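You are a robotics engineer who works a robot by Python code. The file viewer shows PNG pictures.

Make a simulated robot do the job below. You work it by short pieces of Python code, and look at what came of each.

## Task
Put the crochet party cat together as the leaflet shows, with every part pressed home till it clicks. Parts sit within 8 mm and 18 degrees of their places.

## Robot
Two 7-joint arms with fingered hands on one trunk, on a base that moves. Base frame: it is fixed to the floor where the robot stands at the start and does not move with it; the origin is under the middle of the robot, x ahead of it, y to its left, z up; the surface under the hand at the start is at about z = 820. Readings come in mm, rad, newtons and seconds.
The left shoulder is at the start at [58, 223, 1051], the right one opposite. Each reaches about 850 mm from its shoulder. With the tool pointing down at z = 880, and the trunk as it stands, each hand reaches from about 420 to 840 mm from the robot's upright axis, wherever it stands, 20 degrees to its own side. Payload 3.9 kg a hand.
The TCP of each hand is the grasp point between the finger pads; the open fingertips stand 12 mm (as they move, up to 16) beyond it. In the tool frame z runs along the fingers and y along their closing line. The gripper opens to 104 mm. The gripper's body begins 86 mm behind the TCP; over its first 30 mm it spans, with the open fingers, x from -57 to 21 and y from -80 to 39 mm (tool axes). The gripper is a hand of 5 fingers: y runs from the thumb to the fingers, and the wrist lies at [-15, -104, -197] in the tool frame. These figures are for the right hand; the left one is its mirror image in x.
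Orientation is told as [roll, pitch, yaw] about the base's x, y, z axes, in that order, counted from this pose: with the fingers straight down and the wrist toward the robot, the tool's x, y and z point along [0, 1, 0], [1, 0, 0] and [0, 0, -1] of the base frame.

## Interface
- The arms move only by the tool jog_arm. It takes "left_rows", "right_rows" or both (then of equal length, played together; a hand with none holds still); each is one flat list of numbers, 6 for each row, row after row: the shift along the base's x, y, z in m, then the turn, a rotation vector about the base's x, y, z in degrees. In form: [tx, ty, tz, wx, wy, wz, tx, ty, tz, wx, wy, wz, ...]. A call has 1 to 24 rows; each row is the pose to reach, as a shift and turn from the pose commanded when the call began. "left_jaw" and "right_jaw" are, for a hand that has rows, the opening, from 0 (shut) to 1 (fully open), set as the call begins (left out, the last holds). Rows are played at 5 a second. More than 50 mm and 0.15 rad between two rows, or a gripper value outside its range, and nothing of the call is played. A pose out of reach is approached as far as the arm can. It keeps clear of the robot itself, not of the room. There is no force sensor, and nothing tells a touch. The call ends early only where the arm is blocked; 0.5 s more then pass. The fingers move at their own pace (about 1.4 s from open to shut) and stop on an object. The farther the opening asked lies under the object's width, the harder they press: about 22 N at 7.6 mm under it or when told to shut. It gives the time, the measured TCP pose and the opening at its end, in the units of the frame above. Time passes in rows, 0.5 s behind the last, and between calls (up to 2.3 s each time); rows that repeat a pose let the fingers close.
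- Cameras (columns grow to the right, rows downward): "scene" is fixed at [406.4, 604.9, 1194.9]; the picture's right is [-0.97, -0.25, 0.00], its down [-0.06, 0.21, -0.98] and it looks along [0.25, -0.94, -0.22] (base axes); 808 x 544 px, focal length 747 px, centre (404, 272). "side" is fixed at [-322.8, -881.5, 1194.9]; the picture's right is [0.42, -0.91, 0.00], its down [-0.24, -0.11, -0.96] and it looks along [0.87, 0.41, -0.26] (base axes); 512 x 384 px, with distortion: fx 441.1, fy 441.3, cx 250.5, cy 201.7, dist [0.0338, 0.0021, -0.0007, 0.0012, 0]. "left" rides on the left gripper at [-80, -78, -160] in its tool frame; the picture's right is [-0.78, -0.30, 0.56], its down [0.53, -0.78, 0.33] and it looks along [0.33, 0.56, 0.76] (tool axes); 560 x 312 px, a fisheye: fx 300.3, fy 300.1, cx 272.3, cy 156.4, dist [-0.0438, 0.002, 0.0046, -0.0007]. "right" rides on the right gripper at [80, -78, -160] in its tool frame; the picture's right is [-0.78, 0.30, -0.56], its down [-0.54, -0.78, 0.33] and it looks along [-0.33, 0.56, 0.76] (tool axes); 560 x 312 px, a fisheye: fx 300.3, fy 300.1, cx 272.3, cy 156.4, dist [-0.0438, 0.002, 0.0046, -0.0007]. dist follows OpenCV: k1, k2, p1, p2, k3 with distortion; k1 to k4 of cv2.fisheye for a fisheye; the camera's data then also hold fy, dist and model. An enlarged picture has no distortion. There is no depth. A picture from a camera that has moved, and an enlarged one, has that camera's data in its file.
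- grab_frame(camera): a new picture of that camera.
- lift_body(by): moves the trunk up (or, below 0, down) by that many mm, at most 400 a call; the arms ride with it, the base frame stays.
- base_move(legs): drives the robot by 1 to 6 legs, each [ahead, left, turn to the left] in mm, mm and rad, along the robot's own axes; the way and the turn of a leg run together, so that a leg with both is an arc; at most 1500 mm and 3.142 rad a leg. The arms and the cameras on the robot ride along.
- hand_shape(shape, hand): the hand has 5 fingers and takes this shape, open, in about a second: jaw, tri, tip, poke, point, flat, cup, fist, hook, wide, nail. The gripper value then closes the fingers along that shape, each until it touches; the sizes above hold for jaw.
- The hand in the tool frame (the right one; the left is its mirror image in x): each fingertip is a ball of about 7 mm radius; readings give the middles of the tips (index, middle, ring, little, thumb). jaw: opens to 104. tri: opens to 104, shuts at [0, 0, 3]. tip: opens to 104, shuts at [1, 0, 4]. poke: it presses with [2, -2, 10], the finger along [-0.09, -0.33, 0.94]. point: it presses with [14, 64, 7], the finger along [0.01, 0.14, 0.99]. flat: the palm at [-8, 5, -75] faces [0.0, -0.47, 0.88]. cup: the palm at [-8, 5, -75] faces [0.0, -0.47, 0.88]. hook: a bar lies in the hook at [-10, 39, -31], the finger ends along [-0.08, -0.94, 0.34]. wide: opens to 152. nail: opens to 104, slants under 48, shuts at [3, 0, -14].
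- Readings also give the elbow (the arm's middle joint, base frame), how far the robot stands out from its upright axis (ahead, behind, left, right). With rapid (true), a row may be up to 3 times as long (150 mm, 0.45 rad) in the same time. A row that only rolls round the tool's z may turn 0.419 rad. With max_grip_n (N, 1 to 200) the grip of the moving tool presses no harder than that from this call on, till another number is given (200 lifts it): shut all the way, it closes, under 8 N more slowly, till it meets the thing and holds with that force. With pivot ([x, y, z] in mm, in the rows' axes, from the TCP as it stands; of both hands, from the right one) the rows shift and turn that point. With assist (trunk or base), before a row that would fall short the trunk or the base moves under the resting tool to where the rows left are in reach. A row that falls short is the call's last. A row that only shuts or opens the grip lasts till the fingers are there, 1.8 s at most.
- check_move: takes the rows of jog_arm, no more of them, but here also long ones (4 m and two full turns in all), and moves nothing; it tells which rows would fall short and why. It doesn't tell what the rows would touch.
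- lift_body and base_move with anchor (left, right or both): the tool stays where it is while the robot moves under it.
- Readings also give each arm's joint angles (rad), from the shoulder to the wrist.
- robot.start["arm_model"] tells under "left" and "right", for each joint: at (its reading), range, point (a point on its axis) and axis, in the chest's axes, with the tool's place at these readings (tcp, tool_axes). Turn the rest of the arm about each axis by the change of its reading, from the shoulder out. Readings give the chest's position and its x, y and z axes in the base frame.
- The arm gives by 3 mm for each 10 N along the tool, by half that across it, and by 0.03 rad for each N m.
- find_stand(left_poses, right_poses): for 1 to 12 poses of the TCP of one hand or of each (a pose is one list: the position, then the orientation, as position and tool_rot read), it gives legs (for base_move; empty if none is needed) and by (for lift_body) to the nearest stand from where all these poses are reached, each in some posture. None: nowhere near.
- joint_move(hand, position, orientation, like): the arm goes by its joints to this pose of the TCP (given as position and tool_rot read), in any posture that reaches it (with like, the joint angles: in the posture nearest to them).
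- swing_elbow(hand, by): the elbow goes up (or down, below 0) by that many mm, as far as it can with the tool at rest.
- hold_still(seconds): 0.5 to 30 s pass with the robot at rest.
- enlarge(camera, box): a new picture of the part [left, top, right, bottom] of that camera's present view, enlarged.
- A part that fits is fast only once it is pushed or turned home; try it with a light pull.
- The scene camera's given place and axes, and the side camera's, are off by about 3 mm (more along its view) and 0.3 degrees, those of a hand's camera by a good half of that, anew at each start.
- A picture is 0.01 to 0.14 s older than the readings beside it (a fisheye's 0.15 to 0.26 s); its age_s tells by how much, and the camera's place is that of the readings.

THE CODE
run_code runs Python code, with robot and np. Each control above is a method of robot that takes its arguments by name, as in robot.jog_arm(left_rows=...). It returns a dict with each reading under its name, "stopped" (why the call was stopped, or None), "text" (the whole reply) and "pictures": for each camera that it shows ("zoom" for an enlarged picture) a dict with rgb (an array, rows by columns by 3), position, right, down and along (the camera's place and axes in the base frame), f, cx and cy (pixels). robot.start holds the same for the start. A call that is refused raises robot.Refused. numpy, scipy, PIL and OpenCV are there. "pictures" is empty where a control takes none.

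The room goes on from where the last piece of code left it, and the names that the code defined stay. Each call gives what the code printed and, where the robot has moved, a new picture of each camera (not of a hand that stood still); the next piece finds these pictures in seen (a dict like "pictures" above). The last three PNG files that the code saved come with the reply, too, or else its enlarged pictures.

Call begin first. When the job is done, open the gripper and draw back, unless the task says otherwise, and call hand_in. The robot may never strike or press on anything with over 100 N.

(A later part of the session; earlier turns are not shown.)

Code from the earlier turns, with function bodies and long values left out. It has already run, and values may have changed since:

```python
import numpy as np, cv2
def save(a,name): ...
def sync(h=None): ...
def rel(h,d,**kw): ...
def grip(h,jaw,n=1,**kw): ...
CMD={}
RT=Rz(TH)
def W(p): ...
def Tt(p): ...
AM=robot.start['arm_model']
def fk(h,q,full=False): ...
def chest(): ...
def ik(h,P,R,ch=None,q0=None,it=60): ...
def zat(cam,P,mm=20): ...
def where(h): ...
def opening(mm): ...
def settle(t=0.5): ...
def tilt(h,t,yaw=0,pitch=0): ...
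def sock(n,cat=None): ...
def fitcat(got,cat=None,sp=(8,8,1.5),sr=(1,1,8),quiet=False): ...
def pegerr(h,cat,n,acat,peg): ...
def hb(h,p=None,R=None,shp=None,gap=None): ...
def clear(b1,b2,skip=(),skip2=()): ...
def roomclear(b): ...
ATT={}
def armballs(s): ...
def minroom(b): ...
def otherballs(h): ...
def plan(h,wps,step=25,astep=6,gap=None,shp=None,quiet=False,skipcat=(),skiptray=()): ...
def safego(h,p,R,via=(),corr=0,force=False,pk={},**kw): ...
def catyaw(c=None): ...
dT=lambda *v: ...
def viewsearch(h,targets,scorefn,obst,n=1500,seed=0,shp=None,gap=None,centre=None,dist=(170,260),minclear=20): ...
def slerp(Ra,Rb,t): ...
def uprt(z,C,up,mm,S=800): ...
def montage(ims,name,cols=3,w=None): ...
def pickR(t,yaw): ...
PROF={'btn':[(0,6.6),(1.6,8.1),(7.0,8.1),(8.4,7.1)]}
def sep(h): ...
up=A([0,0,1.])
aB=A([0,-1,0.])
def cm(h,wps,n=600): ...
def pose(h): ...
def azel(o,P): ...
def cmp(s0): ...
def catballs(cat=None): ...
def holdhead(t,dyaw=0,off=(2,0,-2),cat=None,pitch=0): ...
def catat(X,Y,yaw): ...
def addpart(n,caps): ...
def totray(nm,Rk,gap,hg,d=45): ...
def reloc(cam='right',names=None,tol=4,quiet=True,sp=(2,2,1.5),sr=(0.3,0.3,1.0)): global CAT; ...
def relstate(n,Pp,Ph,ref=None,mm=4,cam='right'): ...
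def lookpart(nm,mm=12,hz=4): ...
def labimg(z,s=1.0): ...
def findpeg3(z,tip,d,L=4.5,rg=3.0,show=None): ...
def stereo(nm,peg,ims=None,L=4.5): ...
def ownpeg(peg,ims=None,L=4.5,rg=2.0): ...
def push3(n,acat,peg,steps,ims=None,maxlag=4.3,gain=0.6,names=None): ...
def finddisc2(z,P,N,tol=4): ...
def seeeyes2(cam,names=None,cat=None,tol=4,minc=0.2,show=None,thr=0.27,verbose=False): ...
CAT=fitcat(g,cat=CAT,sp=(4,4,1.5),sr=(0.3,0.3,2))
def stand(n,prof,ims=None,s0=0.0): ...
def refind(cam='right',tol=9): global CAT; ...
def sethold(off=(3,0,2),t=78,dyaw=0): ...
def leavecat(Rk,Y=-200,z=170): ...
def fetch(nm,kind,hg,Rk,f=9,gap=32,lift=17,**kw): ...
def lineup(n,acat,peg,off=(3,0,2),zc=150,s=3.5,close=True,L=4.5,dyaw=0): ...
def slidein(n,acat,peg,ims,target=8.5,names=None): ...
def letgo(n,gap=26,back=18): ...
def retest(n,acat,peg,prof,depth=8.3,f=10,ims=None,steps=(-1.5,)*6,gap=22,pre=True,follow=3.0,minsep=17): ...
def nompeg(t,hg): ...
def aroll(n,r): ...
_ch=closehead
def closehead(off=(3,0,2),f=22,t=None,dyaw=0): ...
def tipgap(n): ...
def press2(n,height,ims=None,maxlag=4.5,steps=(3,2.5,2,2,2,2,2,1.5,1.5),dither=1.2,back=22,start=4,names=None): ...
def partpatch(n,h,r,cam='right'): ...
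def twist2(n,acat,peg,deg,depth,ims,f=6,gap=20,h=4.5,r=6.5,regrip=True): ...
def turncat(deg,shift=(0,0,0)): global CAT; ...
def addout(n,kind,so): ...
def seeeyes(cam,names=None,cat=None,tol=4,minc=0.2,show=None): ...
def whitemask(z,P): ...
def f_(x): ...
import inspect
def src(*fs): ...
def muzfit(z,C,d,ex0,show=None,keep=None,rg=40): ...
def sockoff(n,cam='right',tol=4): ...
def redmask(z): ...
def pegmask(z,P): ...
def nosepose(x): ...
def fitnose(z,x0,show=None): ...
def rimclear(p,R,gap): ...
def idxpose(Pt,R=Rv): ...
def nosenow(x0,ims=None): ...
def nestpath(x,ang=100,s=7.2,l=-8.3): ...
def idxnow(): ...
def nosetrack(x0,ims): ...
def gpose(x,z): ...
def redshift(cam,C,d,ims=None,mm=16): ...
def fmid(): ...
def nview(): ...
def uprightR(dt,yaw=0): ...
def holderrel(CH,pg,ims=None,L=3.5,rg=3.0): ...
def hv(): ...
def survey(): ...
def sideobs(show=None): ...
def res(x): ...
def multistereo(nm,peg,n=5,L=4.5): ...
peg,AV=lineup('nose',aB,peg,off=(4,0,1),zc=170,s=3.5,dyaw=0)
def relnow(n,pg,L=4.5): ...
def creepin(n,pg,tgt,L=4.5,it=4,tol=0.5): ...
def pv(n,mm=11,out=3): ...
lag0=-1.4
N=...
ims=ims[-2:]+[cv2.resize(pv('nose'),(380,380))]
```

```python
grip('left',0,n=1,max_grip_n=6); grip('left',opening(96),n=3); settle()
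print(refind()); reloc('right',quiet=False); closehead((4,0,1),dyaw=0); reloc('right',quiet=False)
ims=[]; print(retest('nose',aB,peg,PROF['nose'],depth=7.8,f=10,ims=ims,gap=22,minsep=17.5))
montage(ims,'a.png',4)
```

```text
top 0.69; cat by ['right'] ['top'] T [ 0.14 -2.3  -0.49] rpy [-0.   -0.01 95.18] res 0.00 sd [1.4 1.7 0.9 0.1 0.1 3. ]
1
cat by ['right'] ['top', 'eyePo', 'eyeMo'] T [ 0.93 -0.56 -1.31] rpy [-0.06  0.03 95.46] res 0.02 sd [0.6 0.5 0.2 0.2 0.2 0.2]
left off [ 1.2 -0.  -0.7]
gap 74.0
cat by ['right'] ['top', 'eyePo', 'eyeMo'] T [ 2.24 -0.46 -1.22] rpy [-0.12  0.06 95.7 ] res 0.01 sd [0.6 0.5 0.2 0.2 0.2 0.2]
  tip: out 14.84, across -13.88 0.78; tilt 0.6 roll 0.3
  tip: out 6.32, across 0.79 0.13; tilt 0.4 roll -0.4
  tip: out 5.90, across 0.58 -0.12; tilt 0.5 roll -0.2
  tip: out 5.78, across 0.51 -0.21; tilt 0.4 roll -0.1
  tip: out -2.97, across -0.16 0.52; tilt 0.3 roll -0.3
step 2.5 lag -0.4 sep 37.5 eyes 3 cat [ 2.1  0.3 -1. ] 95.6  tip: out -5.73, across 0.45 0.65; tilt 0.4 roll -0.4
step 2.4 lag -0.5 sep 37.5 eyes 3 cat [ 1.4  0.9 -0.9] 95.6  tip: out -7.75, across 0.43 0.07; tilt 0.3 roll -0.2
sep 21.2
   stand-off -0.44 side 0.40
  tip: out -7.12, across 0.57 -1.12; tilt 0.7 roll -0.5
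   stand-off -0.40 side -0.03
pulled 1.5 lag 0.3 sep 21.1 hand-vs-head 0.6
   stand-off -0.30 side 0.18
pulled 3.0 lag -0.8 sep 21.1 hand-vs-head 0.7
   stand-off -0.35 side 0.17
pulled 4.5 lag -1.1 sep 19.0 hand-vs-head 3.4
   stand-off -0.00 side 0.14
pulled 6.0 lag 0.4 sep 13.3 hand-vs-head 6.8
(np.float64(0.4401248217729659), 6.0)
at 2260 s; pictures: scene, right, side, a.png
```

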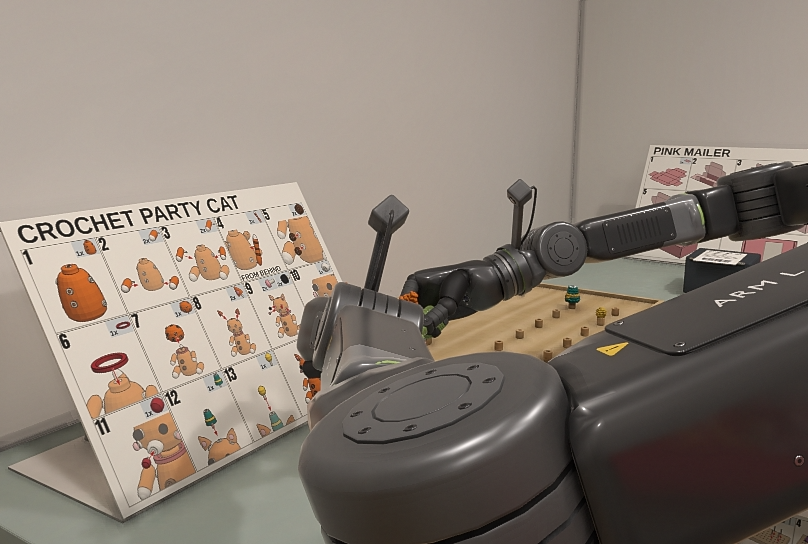

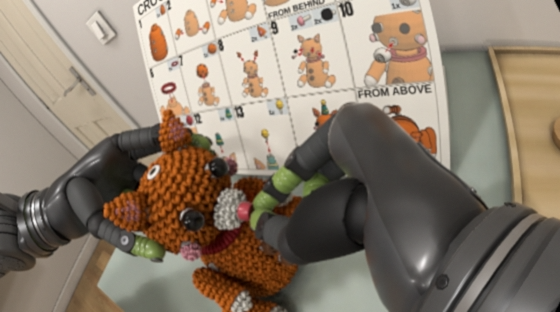

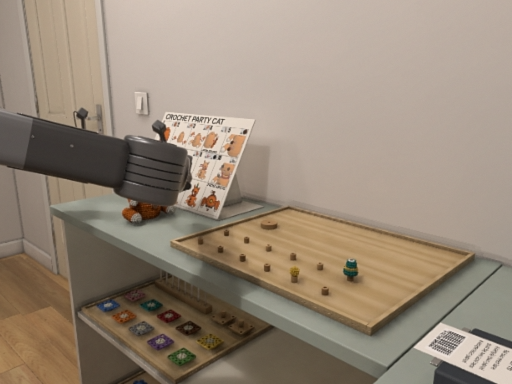

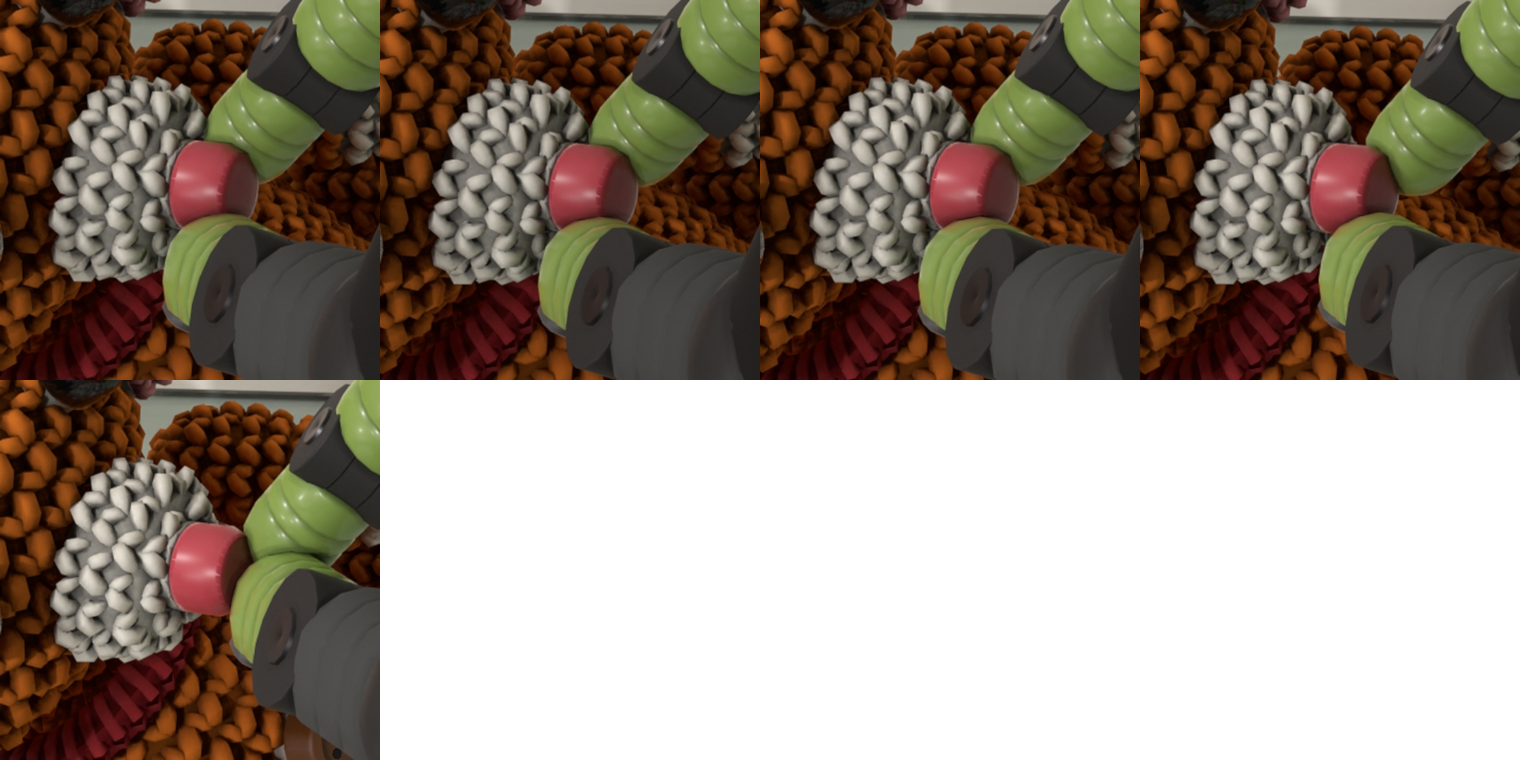

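```python
rel('right',sock('nose')[1]*6,step=3); settle()
ims=[]; print(retest('nose',aB,peg,PROF['nose'],depth=9.6,f=12,ims=ims,gap=22,minsep=18.5,pre=False,steps=(-1.3,)*6))
montage(ims,'a.png',4)
```

```text
tip: out 2.72, across 0.64 -0.55; tilt 0.9 roll -0.5
  tip: out -1.75, across 0.26 -0.02; tilt 0.7 roll -0.4
step 2.5 lag -0.8 sep 37.0 eyes 3 cat [ 1.3 -0.3 -0.9] 95.3  tip: out -5.10, across -0.88 -0.42; tilt 0.5 roll -0.1
step 2.5 lag -0.6 sep 37.0 eyes 3 cat [ 1.6 -0.2 -0.7] 95.4  tip: out -7.03, across 0.22 0.89; tilt 0.6 roll -0.2
step 2.5 lag -1.2 sep 37.0 eyes 3 cat [ 1.4 -0.3 -0.6] 95.3  tip: out -10.24, across -0.37 0.29; tilt 0.6 roll -0.3
sep 22.700000000000003
   stand-off 0.04 side -0.10
  tip: out -8.79, across -0.94 0.11; tilt 0.7 roll -0.4
   stand-off -0.10 side 0.06
pulled 1.3 lag -1.1 sep 22.7 hand-vs-head 0.0
   stand-off -0.17 side 0.04
pulled 2.6 lag -1.9 sep 23.4 hand-vs-head 0.1
   stand-off -0.19 side -0.07
pulled 3.9 lag -1.7 sep 21.0 hand-vs-head 0.8
   stand-off -0.25 side 0.21
pulled 5.2 lag -0.6 sep 20.3 hand-vs-head 4.7
   stand-off -0.40 side 0.33
pulled 6.5 lag 0.5 sep 14.3 hand-vs-head 8.0
(np.float64(-0.43960898035981627), 6.5)
at 2275 s; pictures: scene, right, side, a.png
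```

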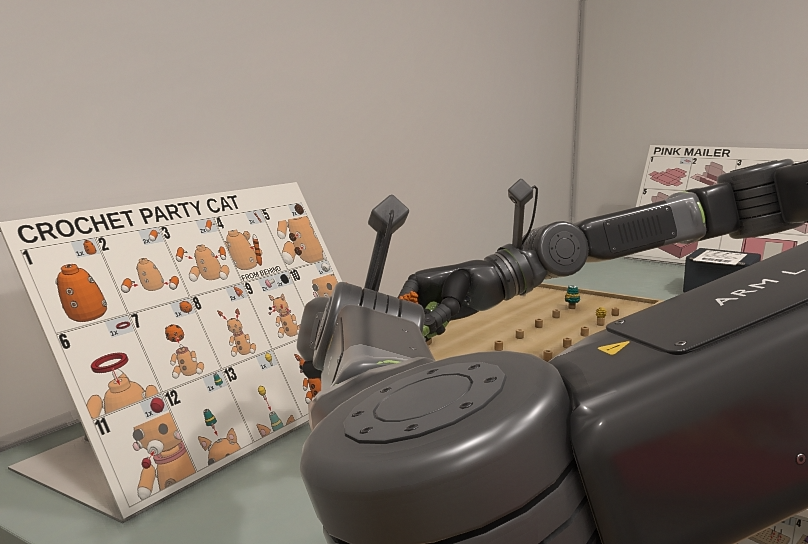

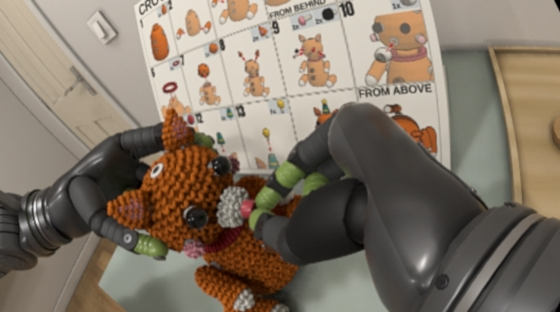

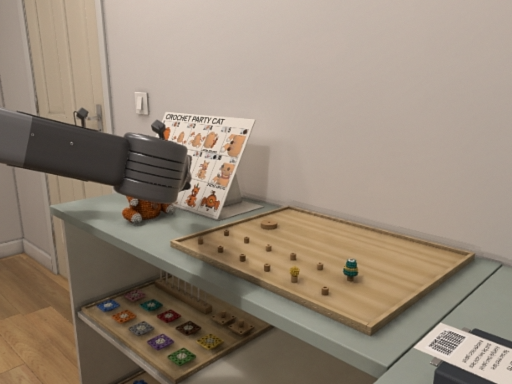

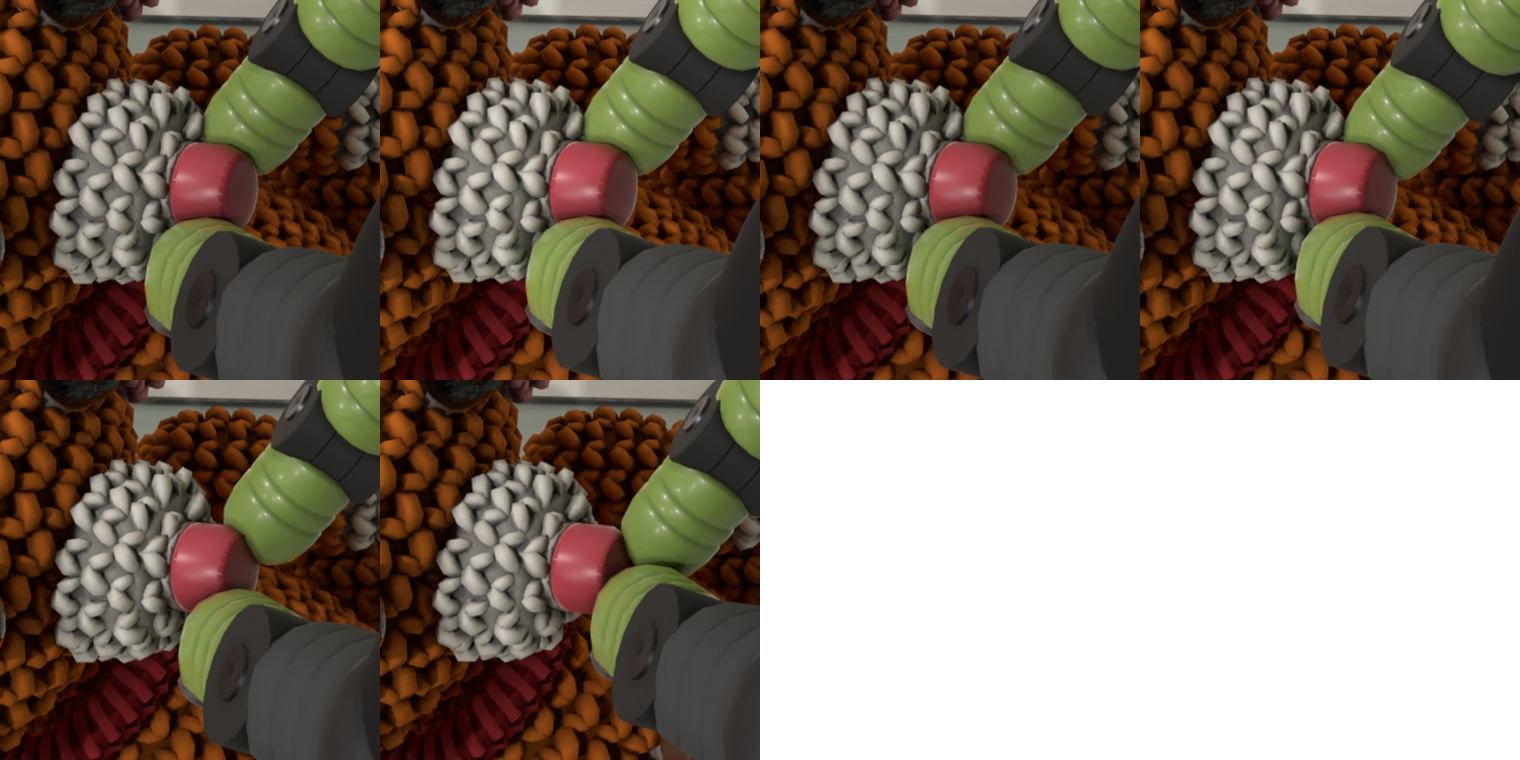

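```python
grip('right',opening(20),n=2,max_grip_n=10); rel('right',sock('nose')[1]*22,step=5); settle()
addpart('nose',[(3,3,7,(0,0,0),(0,0,0))])
grip('left',0,n=1,max_grip_n=6); grip('left',opening(96),n=3); settle()
print(refind()); reloc('right',quiet=False)
CAT0=CAT
for t in (66,50,35):
  q=None; row=[]
  for yaw in (95,75,55,35,15,0):
    c=catat(3,1,yaw); p,R=holdhead(t,0,off=(2,0,0),cat=c); o=ik('left',p,R,q0=q); q=o['q']
    rc=roomclear(hb('left',p,R,'tri',78)); row.append('%d: %.2f/%.0f leaf %s'%(yaw,o['marg'],o['err'],rc['leaflet'][0]))
  print(t,row)
```

```text
top 0.7; cat by ['right'] ['top'] T [ 1.56 -2.73 -0.45] rpy [-0.   -0.   95.12] res 0.00 sd [1.3 1.8 0.9 0.1 0.1 3. ]
1
cat by ['right'] ['top', 'eyePo', 'eyeMo'] T [ 2.05 -0.79 -1.28] rpy [-0.   -0.04 95.56] res 0.03 sd [0.6 0.5 0.2 0.2 0.2 0.3]
66 ['95: 0.77/0 leaf 105.3', '75: 0.87/0 leaf 98.8', '55: 0.58/0 leaf 81.3', '35: 0.00/20 leaf 67.1', '15: 0.00/92 leaf 16.3', '0: 0.00/148 leaf -13.2']
50 ['95: 0.73/0 leaf 107.6', '75: 0.99/0 leaf 103.3', '55: 0.69/0 leaf 93.5', '35: 0.33/0 leaf 79.6', '15: 0.09/61 leaf 61.7', '0: 0.00/105 leaf 33.1']
35 ['95: 0.72/0 leaf 109.5', '75: 0.93/0 leaf 105.6', '55: 0.78/0 leaf 103.2', '35: 0.51/0 leaf 95.1', '15: 0.19/8 leaf 91.4', '0: 0.04/55 leaf 83.1']
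at 2282 s; pictures: scene, right, left, side, 6257_zoom.png, 6258_zoom.png, 6259_zoom.png
```

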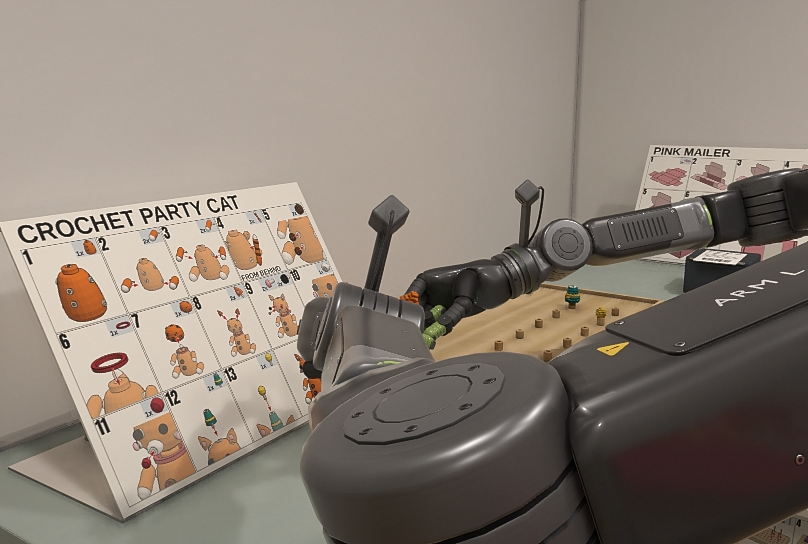

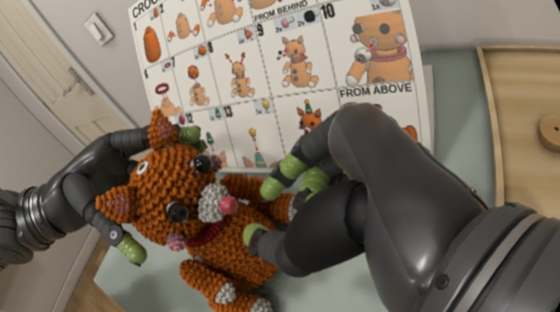

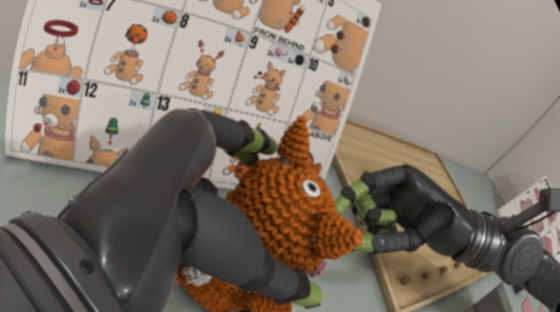

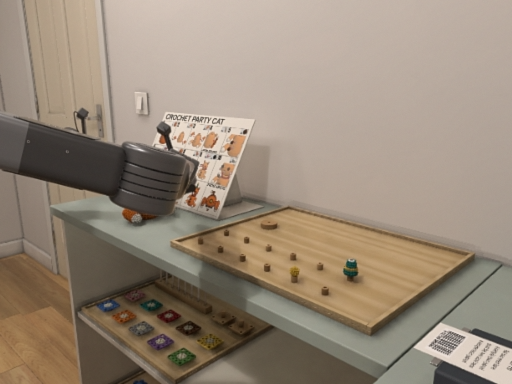

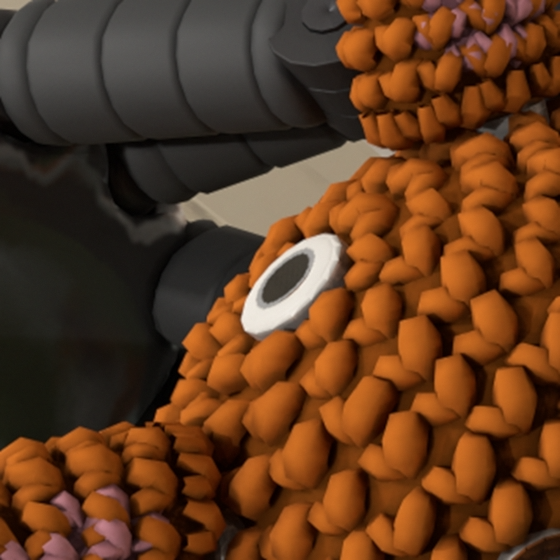

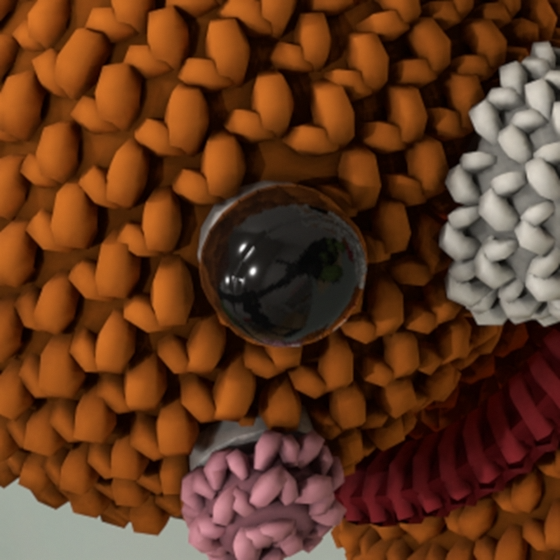

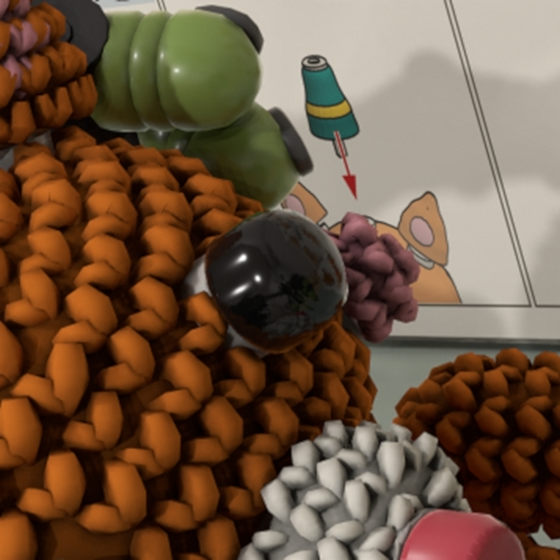

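```python
Rk=pickR(35,0); leavecat(Rk)
C=totray('hat',pickR(30,0),40,10,d=55)
closehead((3,0,0),dyaw=0,f=18); c0=Tt(CAT[0]); print(c0,catyaw())
turncat(-45,shift=(5.8-c0[0],1.6-c0[1],0)); where('left')
g=seeeyes('left',['top'],tol=6,minc=0.15); print(len(g)); 
if g: CAT=fitcat(g,cat=CAT,sp=(3,3,1),sr=(0.2,0.2,2))
ims=lookpart('hat',22,14); montage(ims,'a.png',3)
```

```text
right plan: err 0.0 margin 0.61 q6 -0.47 {'cat': (38.6, 'f0t', 'nose')} elbow [-260. -479.  299.]
right plan: err 0.0 margin 0.64 q6 -1.03 {'tray': (27.7, 'f0t', 'hat')} elbow [-358. -562.  249.]
left off [ 2.  -0.1 -1.1]
gap 76.4
[ 2.05 -0.79 -1.28] 95.55669968346292
end marg 0.27238733576769336 [ 1.47  0.49 -1.71  0.81 -0.21  1.18  2.73]
left T [  9.8   6.2 135.2] gap 96.7 cmd err [ 2.3  2.4 -0.9] 0.3 elbow [-230.  273.  326.] q [1.67, 0.424, -2.248, 0.833, 0.311, 1.183, 2.517]
1
cat by ['left'] ['top'] T [ 8.09  3.02 -1.5 ] rpy [ 0.01 -0.02 50.56] res 0.00 sd [0.6 1.1 0.9 0.2 0.2 2. ]
at 2304 s; pictures: scene, right, left, side, a.png
```

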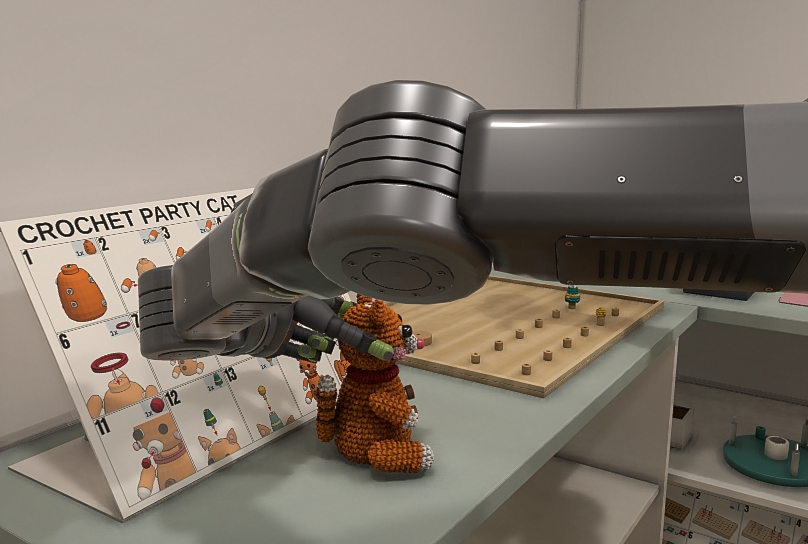

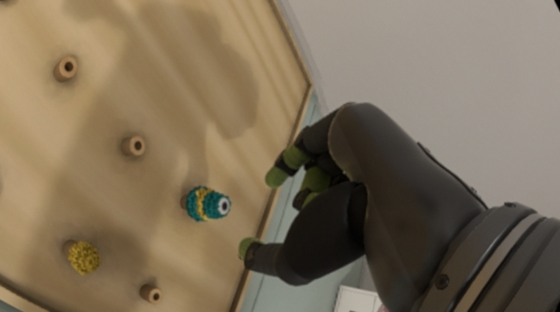

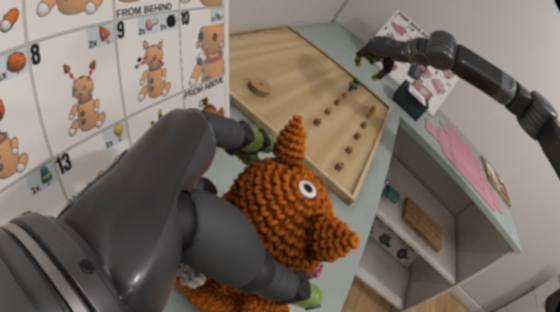

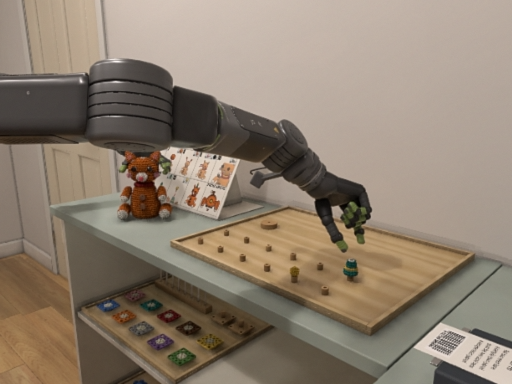

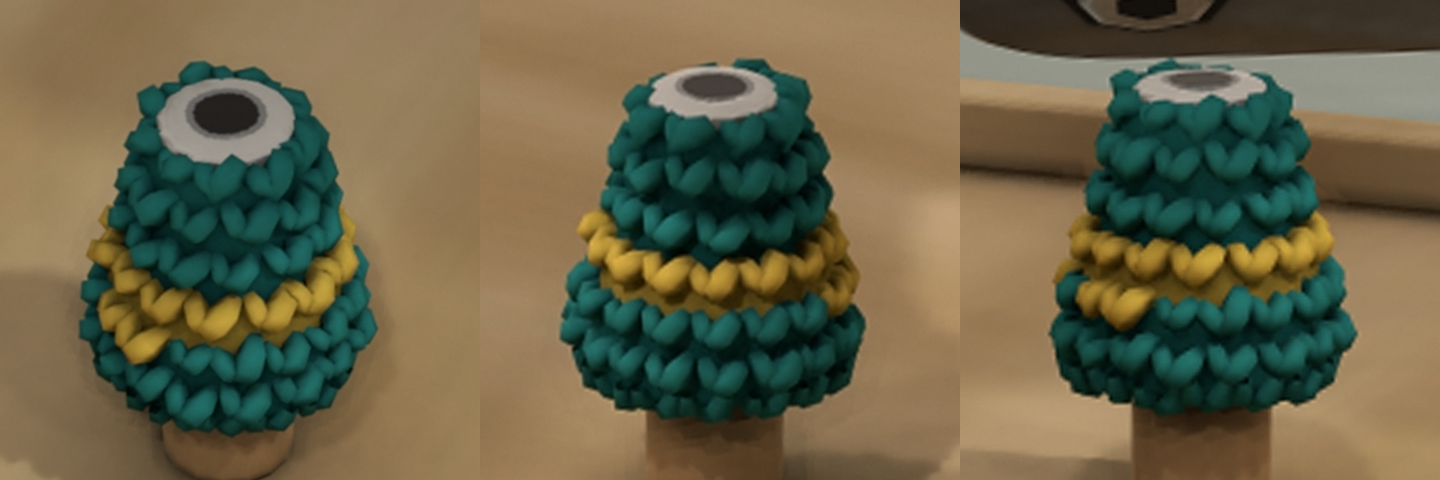

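```python
PROF['hat']=[(0,10.5),(2,12.6),(5,13.6),(15,12.0),(23,10.0),(28.5,8.0),(29.3,6)]
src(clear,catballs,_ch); print(list(ATT.keys()))
cb=catballs(); print([np.shape(x) for x in cb])
def partclear(h,p,R,shp,gap,cat=None,skip=('head',)):
    b=hb(h,p,R,shp,gap); c=catballs(cat) if cat is not None else catballs(); out={}
    D=np.linalg.norm(b[0][:,None]-c[0][None],axis=2)-b[1][:,None]-c[1][None]
    for nm in set(c[2]):
        if nm in skip: continue
        m=np.array(c[2])==nm; d=D[:,m].min()
        if d<14: out[str(nm)]=(round(float(d),1),str(b[2][np.unravel_index(D[:,m].argmin(),D[:,m].shape)[0]]))
    return out
for t in (66,55,45):
    for dy in (0,20,30,40):
        p,R=holdhead(t,dy,off=(1,0,2)); print(t,dy,partclear('left',p,R,'tri',76),'|',partclear('left',p,R,'tri',94))
```

```text
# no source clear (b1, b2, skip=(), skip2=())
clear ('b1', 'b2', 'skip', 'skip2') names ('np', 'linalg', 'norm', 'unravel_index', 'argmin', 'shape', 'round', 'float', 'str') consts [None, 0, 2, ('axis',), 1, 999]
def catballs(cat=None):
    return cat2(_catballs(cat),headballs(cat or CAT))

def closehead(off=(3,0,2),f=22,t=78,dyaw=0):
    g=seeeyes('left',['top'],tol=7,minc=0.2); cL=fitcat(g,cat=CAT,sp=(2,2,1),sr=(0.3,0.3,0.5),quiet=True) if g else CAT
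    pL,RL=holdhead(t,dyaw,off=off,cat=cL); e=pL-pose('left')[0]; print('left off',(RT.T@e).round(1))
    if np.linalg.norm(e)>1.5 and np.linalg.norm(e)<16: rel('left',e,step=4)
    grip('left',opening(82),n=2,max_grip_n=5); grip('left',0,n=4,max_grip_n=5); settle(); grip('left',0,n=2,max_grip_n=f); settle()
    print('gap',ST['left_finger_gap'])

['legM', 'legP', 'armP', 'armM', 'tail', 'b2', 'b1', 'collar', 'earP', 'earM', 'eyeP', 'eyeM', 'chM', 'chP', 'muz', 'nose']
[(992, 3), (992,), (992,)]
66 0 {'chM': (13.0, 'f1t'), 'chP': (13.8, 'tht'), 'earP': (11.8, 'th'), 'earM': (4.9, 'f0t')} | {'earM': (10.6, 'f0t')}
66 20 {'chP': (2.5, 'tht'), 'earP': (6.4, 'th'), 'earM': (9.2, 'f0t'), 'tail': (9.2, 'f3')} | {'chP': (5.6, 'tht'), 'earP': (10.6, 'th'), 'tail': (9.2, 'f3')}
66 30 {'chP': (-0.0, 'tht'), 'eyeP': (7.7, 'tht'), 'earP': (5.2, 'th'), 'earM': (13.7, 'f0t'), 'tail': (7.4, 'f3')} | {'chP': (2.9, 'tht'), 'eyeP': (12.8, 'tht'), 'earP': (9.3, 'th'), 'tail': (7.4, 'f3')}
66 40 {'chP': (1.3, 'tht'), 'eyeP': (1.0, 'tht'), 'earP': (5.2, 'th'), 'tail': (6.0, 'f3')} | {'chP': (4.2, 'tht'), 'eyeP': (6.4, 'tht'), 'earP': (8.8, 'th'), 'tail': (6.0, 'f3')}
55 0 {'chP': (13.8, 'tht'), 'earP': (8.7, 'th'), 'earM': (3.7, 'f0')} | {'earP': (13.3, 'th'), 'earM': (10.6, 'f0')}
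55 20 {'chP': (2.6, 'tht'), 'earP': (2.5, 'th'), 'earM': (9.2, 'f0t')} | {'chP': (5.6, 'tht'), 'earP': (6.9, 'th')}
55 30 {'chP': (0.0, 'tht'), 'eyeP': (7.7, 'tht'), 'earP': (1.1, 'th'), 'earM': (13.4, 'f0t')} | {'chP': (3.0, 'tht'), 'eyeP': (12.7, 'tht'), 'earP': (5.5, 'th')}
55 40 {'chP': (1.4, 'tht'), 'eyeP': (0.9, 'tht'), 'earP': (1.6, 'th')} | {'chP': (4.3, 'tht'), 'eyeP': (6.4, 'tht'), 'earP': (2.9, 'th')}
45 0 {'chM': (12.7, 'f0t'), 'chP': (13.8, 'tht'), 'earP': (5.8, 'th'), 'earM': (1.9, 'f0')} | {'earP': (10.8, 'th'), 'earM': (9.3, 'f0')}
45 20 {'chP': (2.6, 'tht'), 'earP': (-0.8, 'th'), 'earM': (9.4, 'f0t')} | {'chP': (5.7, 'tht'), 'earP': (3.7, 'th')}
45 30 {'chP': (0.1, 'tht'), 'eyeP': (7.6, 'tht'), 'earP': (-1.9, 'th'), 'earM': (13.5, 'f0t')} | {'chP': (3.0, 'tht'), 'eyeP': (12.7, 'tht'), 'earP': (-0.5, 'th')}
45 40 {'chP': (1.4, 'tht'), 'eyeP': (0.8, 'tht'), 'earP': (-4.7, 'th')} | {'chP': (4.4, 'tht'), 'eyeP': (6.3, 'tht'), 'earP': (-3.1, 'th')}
at 2304 s; pictures: none, as the robot has not moved
```

```python
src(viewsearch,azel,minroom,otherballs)
pl,Rl=pose('left'); print(Tt(pl),(RT.T@Rl).round(2))
plan('left',[(pl-Rl[:,2]*70,Rl)])
_=cm('left',[(pl-Rl[:,2]*70,Rl)],200)
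pb=pl-Rl[:,2]*35+dT(-10,25,10); plan('left',[(pl-Rl[:,2]*35,Rl),(pb,Rl)])
```

```text
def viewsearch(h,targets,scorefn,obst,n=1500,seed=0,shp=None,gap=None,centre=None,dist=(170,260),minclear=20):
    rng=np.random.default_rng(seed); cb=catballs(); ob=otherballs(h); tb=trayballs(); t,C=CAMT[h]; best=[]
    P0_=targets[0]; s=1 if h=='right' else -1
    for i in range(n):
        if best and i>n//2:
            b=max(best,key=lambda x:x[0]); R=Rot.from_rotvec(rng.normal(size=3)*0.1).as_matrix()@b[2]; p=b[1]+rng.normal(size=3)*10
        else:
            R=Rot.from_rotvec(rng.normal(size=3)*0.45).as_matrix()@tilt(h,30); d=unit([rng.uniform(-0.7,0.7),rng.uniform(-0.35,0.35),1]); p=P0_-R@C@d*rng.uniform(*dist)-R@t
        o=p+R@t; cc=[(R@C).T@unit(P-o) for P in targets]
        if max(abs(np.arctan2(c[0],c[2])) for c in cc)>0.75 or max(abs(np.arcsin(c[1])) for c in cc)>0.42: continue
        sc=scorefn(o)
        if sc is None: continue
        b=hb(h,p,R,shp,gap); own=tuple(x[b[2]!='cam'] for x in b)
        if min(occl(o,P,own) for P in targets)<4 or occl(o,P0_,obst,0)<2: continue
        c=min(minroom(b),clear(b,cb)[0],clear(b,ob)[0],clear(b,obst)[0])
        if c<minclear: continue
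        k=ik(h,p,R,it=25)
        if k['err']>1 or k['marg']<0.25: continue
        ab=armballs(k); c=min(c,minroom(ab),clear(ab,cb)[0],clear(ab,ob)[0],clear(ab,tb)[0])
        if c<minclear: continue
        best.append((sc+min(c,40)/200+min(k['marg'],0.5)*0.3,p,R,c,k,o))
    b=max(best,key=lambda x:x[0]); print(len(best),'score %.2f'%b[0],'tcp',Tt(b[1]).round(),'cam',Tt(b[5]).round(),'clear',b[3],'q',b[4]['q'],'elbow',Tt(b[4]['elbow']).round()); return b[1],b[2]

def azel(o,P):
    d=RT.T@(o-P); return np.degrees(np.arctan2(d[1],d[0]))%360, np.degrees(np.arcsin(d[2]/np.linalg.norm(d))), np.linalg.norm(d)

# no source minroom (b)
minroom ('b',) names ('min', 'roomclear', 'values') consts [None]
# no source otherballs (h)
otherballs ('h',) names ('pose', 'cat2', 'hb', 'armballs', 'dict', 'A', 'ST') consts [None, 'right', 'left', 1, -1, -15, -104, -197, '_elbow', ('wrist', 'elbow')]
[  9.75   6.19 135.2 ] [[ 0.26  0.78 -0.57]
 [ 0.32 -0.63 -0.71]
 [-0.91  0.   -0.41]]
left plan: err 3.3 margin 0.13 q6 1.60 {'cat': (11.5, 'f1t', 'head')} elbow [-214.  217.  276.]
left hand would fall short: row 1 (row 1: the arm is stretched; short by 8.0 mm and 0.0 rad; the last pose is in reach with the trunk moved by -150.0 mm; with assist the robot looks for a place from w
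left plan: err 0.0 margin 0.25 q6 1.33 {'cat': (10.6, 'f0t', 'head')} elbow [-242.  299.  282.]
at 2304 s; pictures: scene, side
```

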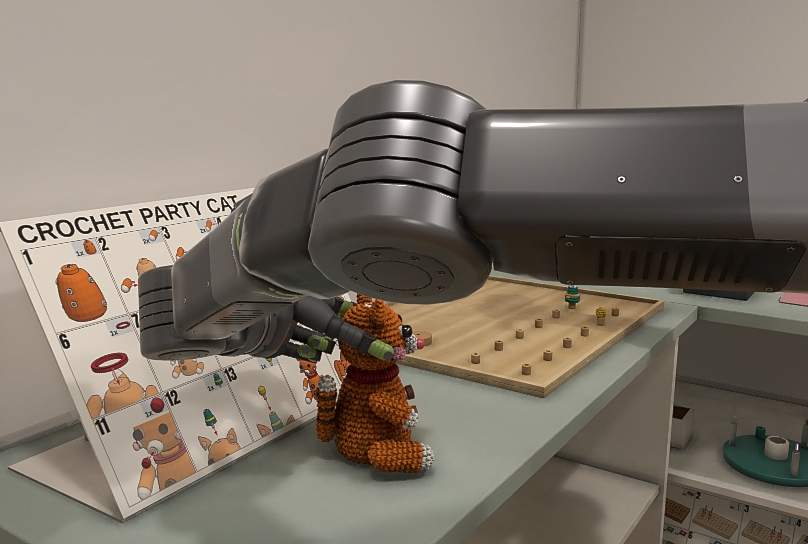

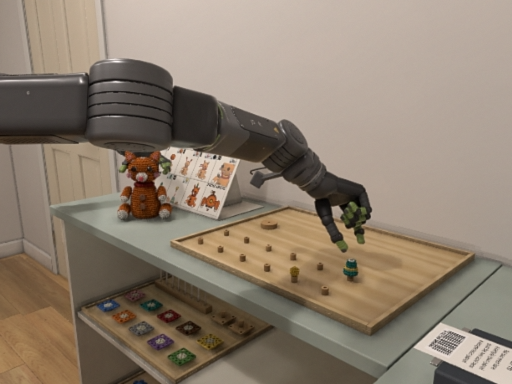

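```python
p1=pl-Rl[:,2]*38; R2=tilt('left',58,-22); p2=p1+dT(-6,32,16); R3=tilt('left',45,-5); p3=W([-10,135,200])
for a_,b_ in [((p1,Rl),(p2,R2)),((p2,R2),(p3,R3))]:
    for s_ in (0,0.33,0.66,1):
        print(partclear('left',a_[0]+(b_[0]-a_[0])*s_,slerp(a_[1],b_[1],s_),'tri',96,skip=()),end=' ')
    print()
safego('left',p3,R3,via=[(p1,Rl),(p2,R2)],step=10,astep=5); where('left')
```

```text
{} {} {} {} 
{} {} {} {} 
left plan: err 29.8 margin 0.00 q6 1.34 {'cat': (11.2, 'f0t', 'head')} elbow [-357.  397.  454.]
Traceback (most recent call last):
  File "code388", line 6, in <module>
    safego('left',p3,R3,via=[(p1,Rl),(p2,R2)],step=10,astep=5); where('left')
    ~~~~~~^^^^^^^^^^^^^^^^^^^^^^^^^^^^^^^^^^^^^^^^^^^^^^^^^^^^
RuntimeError: path not clear
at 2304 s; pictures: none, as the robot has not moved
```

```python
_=cm('left',[(p1,Rl),(p2,R2),(p3,R3)],500)
plan('left',[(p1,Rl),(p2,R2)])
p2b=p2+dT(-5,55,25); plan('left',[(p1,Rl),(p2,R2),(p2b,R2)]); _=cm('left',[(p1,Rl),(p2,R2),(p2b,R2)],300)
print(AM['left']['range'])
```

```text
every row is in reach
left fingertips at the last pose, as now bent (base frame): [[709.0, -15.0, 1022.0], [715.0, -4.0, 1010.0], [681.0, 72.0, 1040.0], [686.0, 84.0, 1036.0], [611.0, 41.0, 1017.0]]
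left plan: err 0.0 margin 0.18 q6 1.34 {'cat': (11.2, 'f0t', 'head')} elbow [-282.  364.  338.]
left plan: err 0.0 margin 0.16 q6 1.34 {'cat': (11.2, 'f0t', 'head')} elbow [-301.  384.  344.]
every row is in reach
left fingertips at the last pose, as now bent (base frame): [[722.0, -51.0, 1016.0], [728.0, -44.0, 1001.0], [721.0, 42.0, 1018.0], [729.0, 52.0, 1012.0], [643.0, 30.0, 1009.0]]
[[-1.15192, 2.96706], [-0.40143, 2.56563], [-2.56563, 2.56563], [0.03491, 2.51327], [-2.86234, 2.86234], [-2.00713, 2.00713], [-3.00197, 3.00197]]
at 2304 s; pictures: scene, side
```

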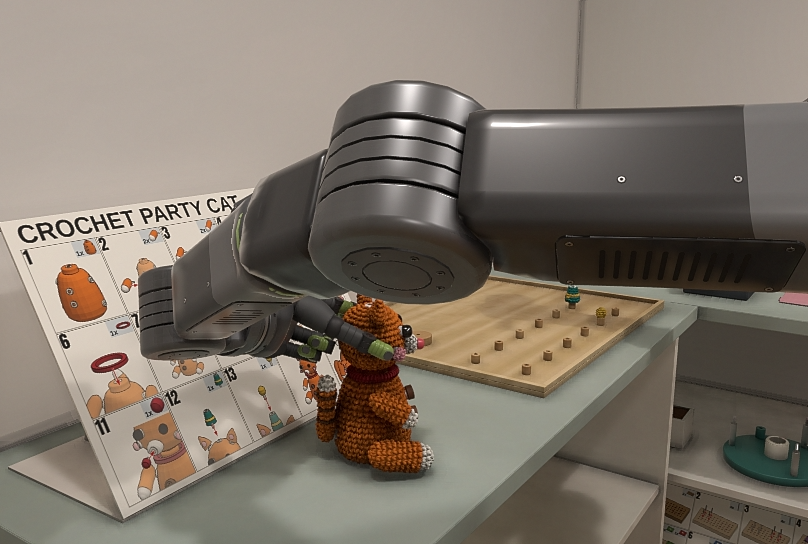

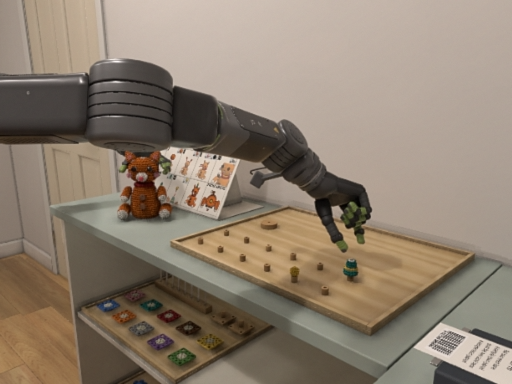

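```python
safego('left',p2b,R2,via=[(p1,Rl),(p2,R2)],step=10,astep=5); where('left')
p4=W([-60,190,240])
plan('left',[(p4,R2)]); _=cm('left',[(p4,R2)],120)
plan('left',[(p4,R3)]); _=cm('left',[(p4,R3)],120)
```

```text
left plan: err 0.0 margin 0.16 q6 1.34 {'cat': (11.2, 'f0t', 'head')} elbow [-301.  384.  344.]
left T [ 19.1 120.6 191.1] gap 96.7 cmd err [-1.4  0.4 -0.7] 0.5 elbow [-300.  374.  382.] q [1.901, 0.771, -2.267, 1.157, 0.134, 0.916, 2.637]
left plan: err 0.0 margin 0.00 q6 1.02 {} elbow [-389.  445.  347.]
every row is in reach
left fingertips at the last pose, as now bent (base frame): [[672.0, 42.0, 1065.0], [678.0, 49.0, 
left plan: err 141.0 margin 0.00 q6 0.81 {} elbow [-434.  439.  451.]
left hand would fall short: row 1 (row 1: joint 3, 7 at its end (1 is at the shoulder); short by 21.0 mm and 0.07 rad; a
at 2308 s; pictures: scene, left, side
```

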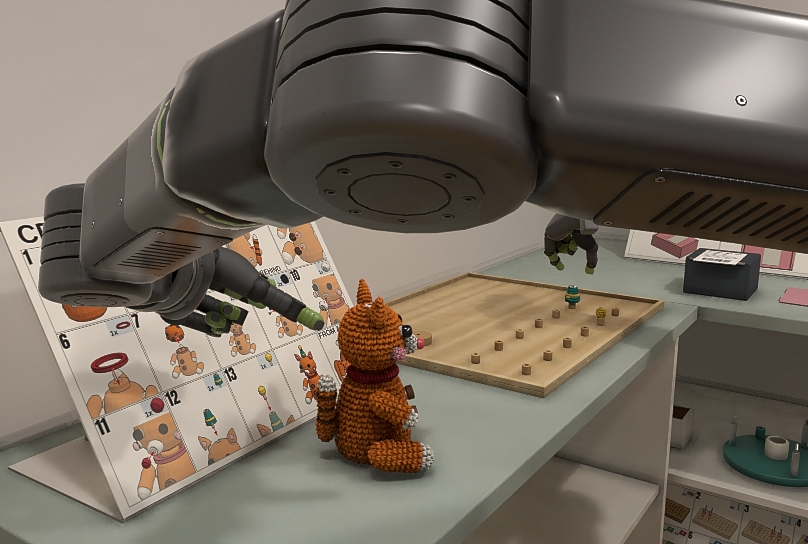

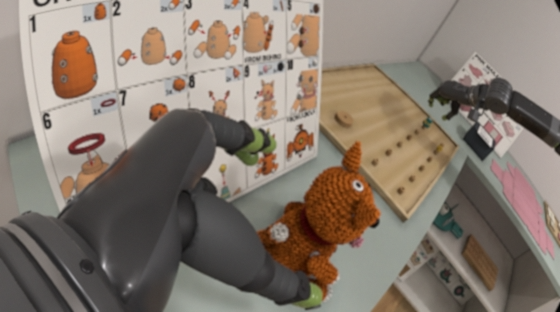

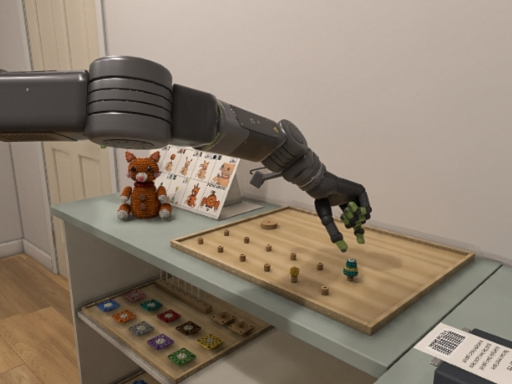

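```python
r=robot.swing_elbow(hand='left',by=-130); print(r['text'][:150]); settle(); sync('left'); where('left')
plan('left',[(p4,R3)]); _=cm('left',[(p4,R3)],120)
P,N=sock('top'); montage([uprt(zat(c,P,45),P,up,32,S=560)['rgb'] for c in ('side','scene','left')],'a.png',3)
```

```text
clock: 2310.0
left_position: [684.7, -6.8, 1011.0]
left_tool_rot: [-1.019, -0.003, -0.738]
left_finger_gap: 96.7
left_shape: tri
left_fingertips: [[-8
left T [ 18.2 120.  190.9] gap 96.7 cmd err [0. 0. 0.] 0.0 elbow [-310.  390.  306.] q [1.52, 0.86, -1.534, 1.155, -0.52, 0.976, 3.002]
left plan: err 141.1 margin 0.00 q6 0.85 {} elbow [-435.  439.  451.]
left hand would fall short: row 1 (row 1: joint 3, 7 at its end (1 is at the shoulder); short by 21.0 mm and 0.07 rad; a
at 2311 s; pictures: scene, side, a.png
```

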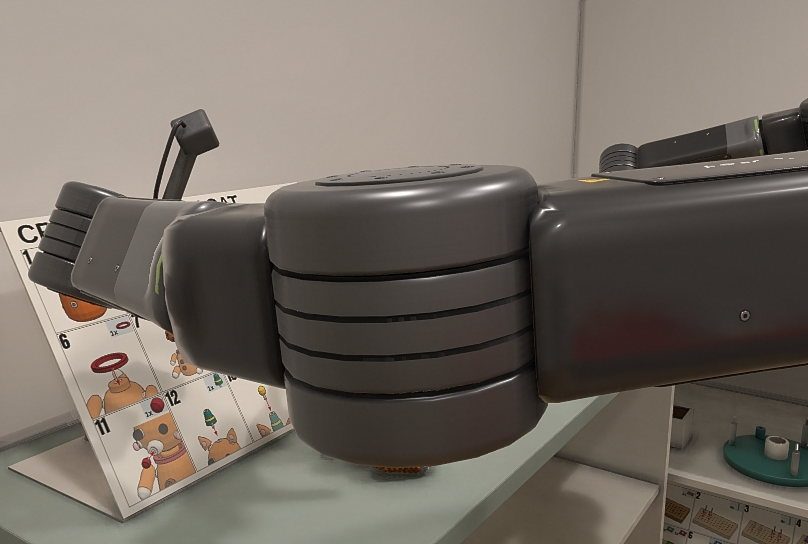

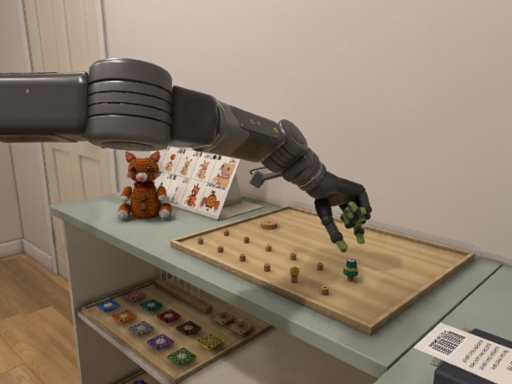

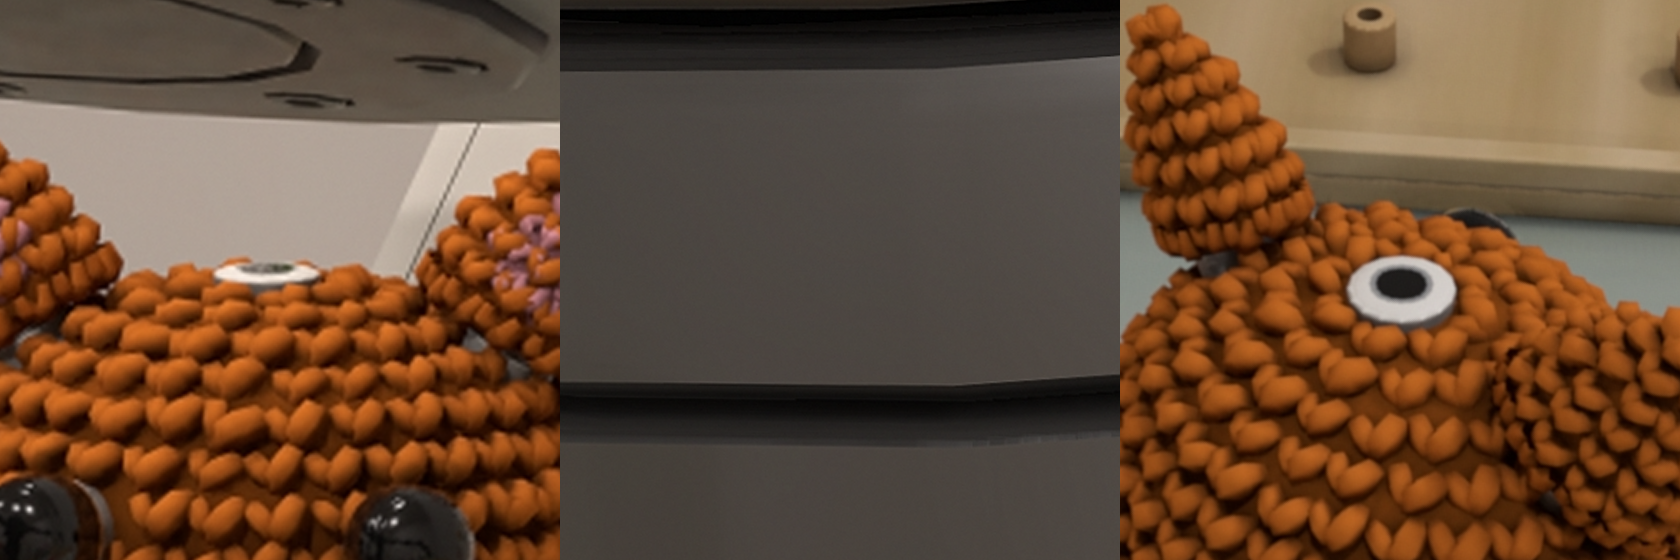

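```python
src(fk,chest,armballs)
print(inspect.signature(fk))
for pp in [(-30,170,300),(-60,190,300),(-20,180,320)]:
    print(pp,end=' '); plan('left',[(W(pp),R2)]); _=cm('left',[(W(pp),R2)],100)
```

```text
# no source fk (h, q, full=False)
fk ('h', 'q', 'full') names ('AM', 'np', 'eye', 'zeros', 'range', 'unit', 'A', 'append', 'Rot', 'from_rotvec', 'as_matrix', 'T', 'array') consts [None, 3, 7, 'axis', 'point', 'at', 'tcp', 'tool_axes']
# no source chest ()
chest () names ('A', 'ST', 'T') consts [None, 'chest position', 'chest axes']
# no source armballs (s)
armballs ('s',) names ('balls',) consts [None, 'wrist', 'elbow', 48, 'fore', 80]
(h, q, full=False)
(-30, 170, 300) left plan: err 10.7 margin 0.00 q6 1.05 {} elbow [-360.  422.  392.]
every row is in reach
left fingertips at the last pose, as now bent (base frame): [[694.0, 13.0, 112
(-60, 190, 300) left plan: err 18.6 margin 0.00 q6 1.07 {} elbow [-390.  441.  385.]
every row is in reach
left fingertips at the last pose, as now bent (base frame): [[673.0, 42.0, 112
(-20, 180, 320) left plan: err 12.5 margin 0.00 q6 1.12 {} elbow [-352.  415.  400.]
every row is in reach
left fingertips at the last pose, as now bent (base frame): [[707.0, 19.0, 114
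at 2311 s; pictures: scene, side
```

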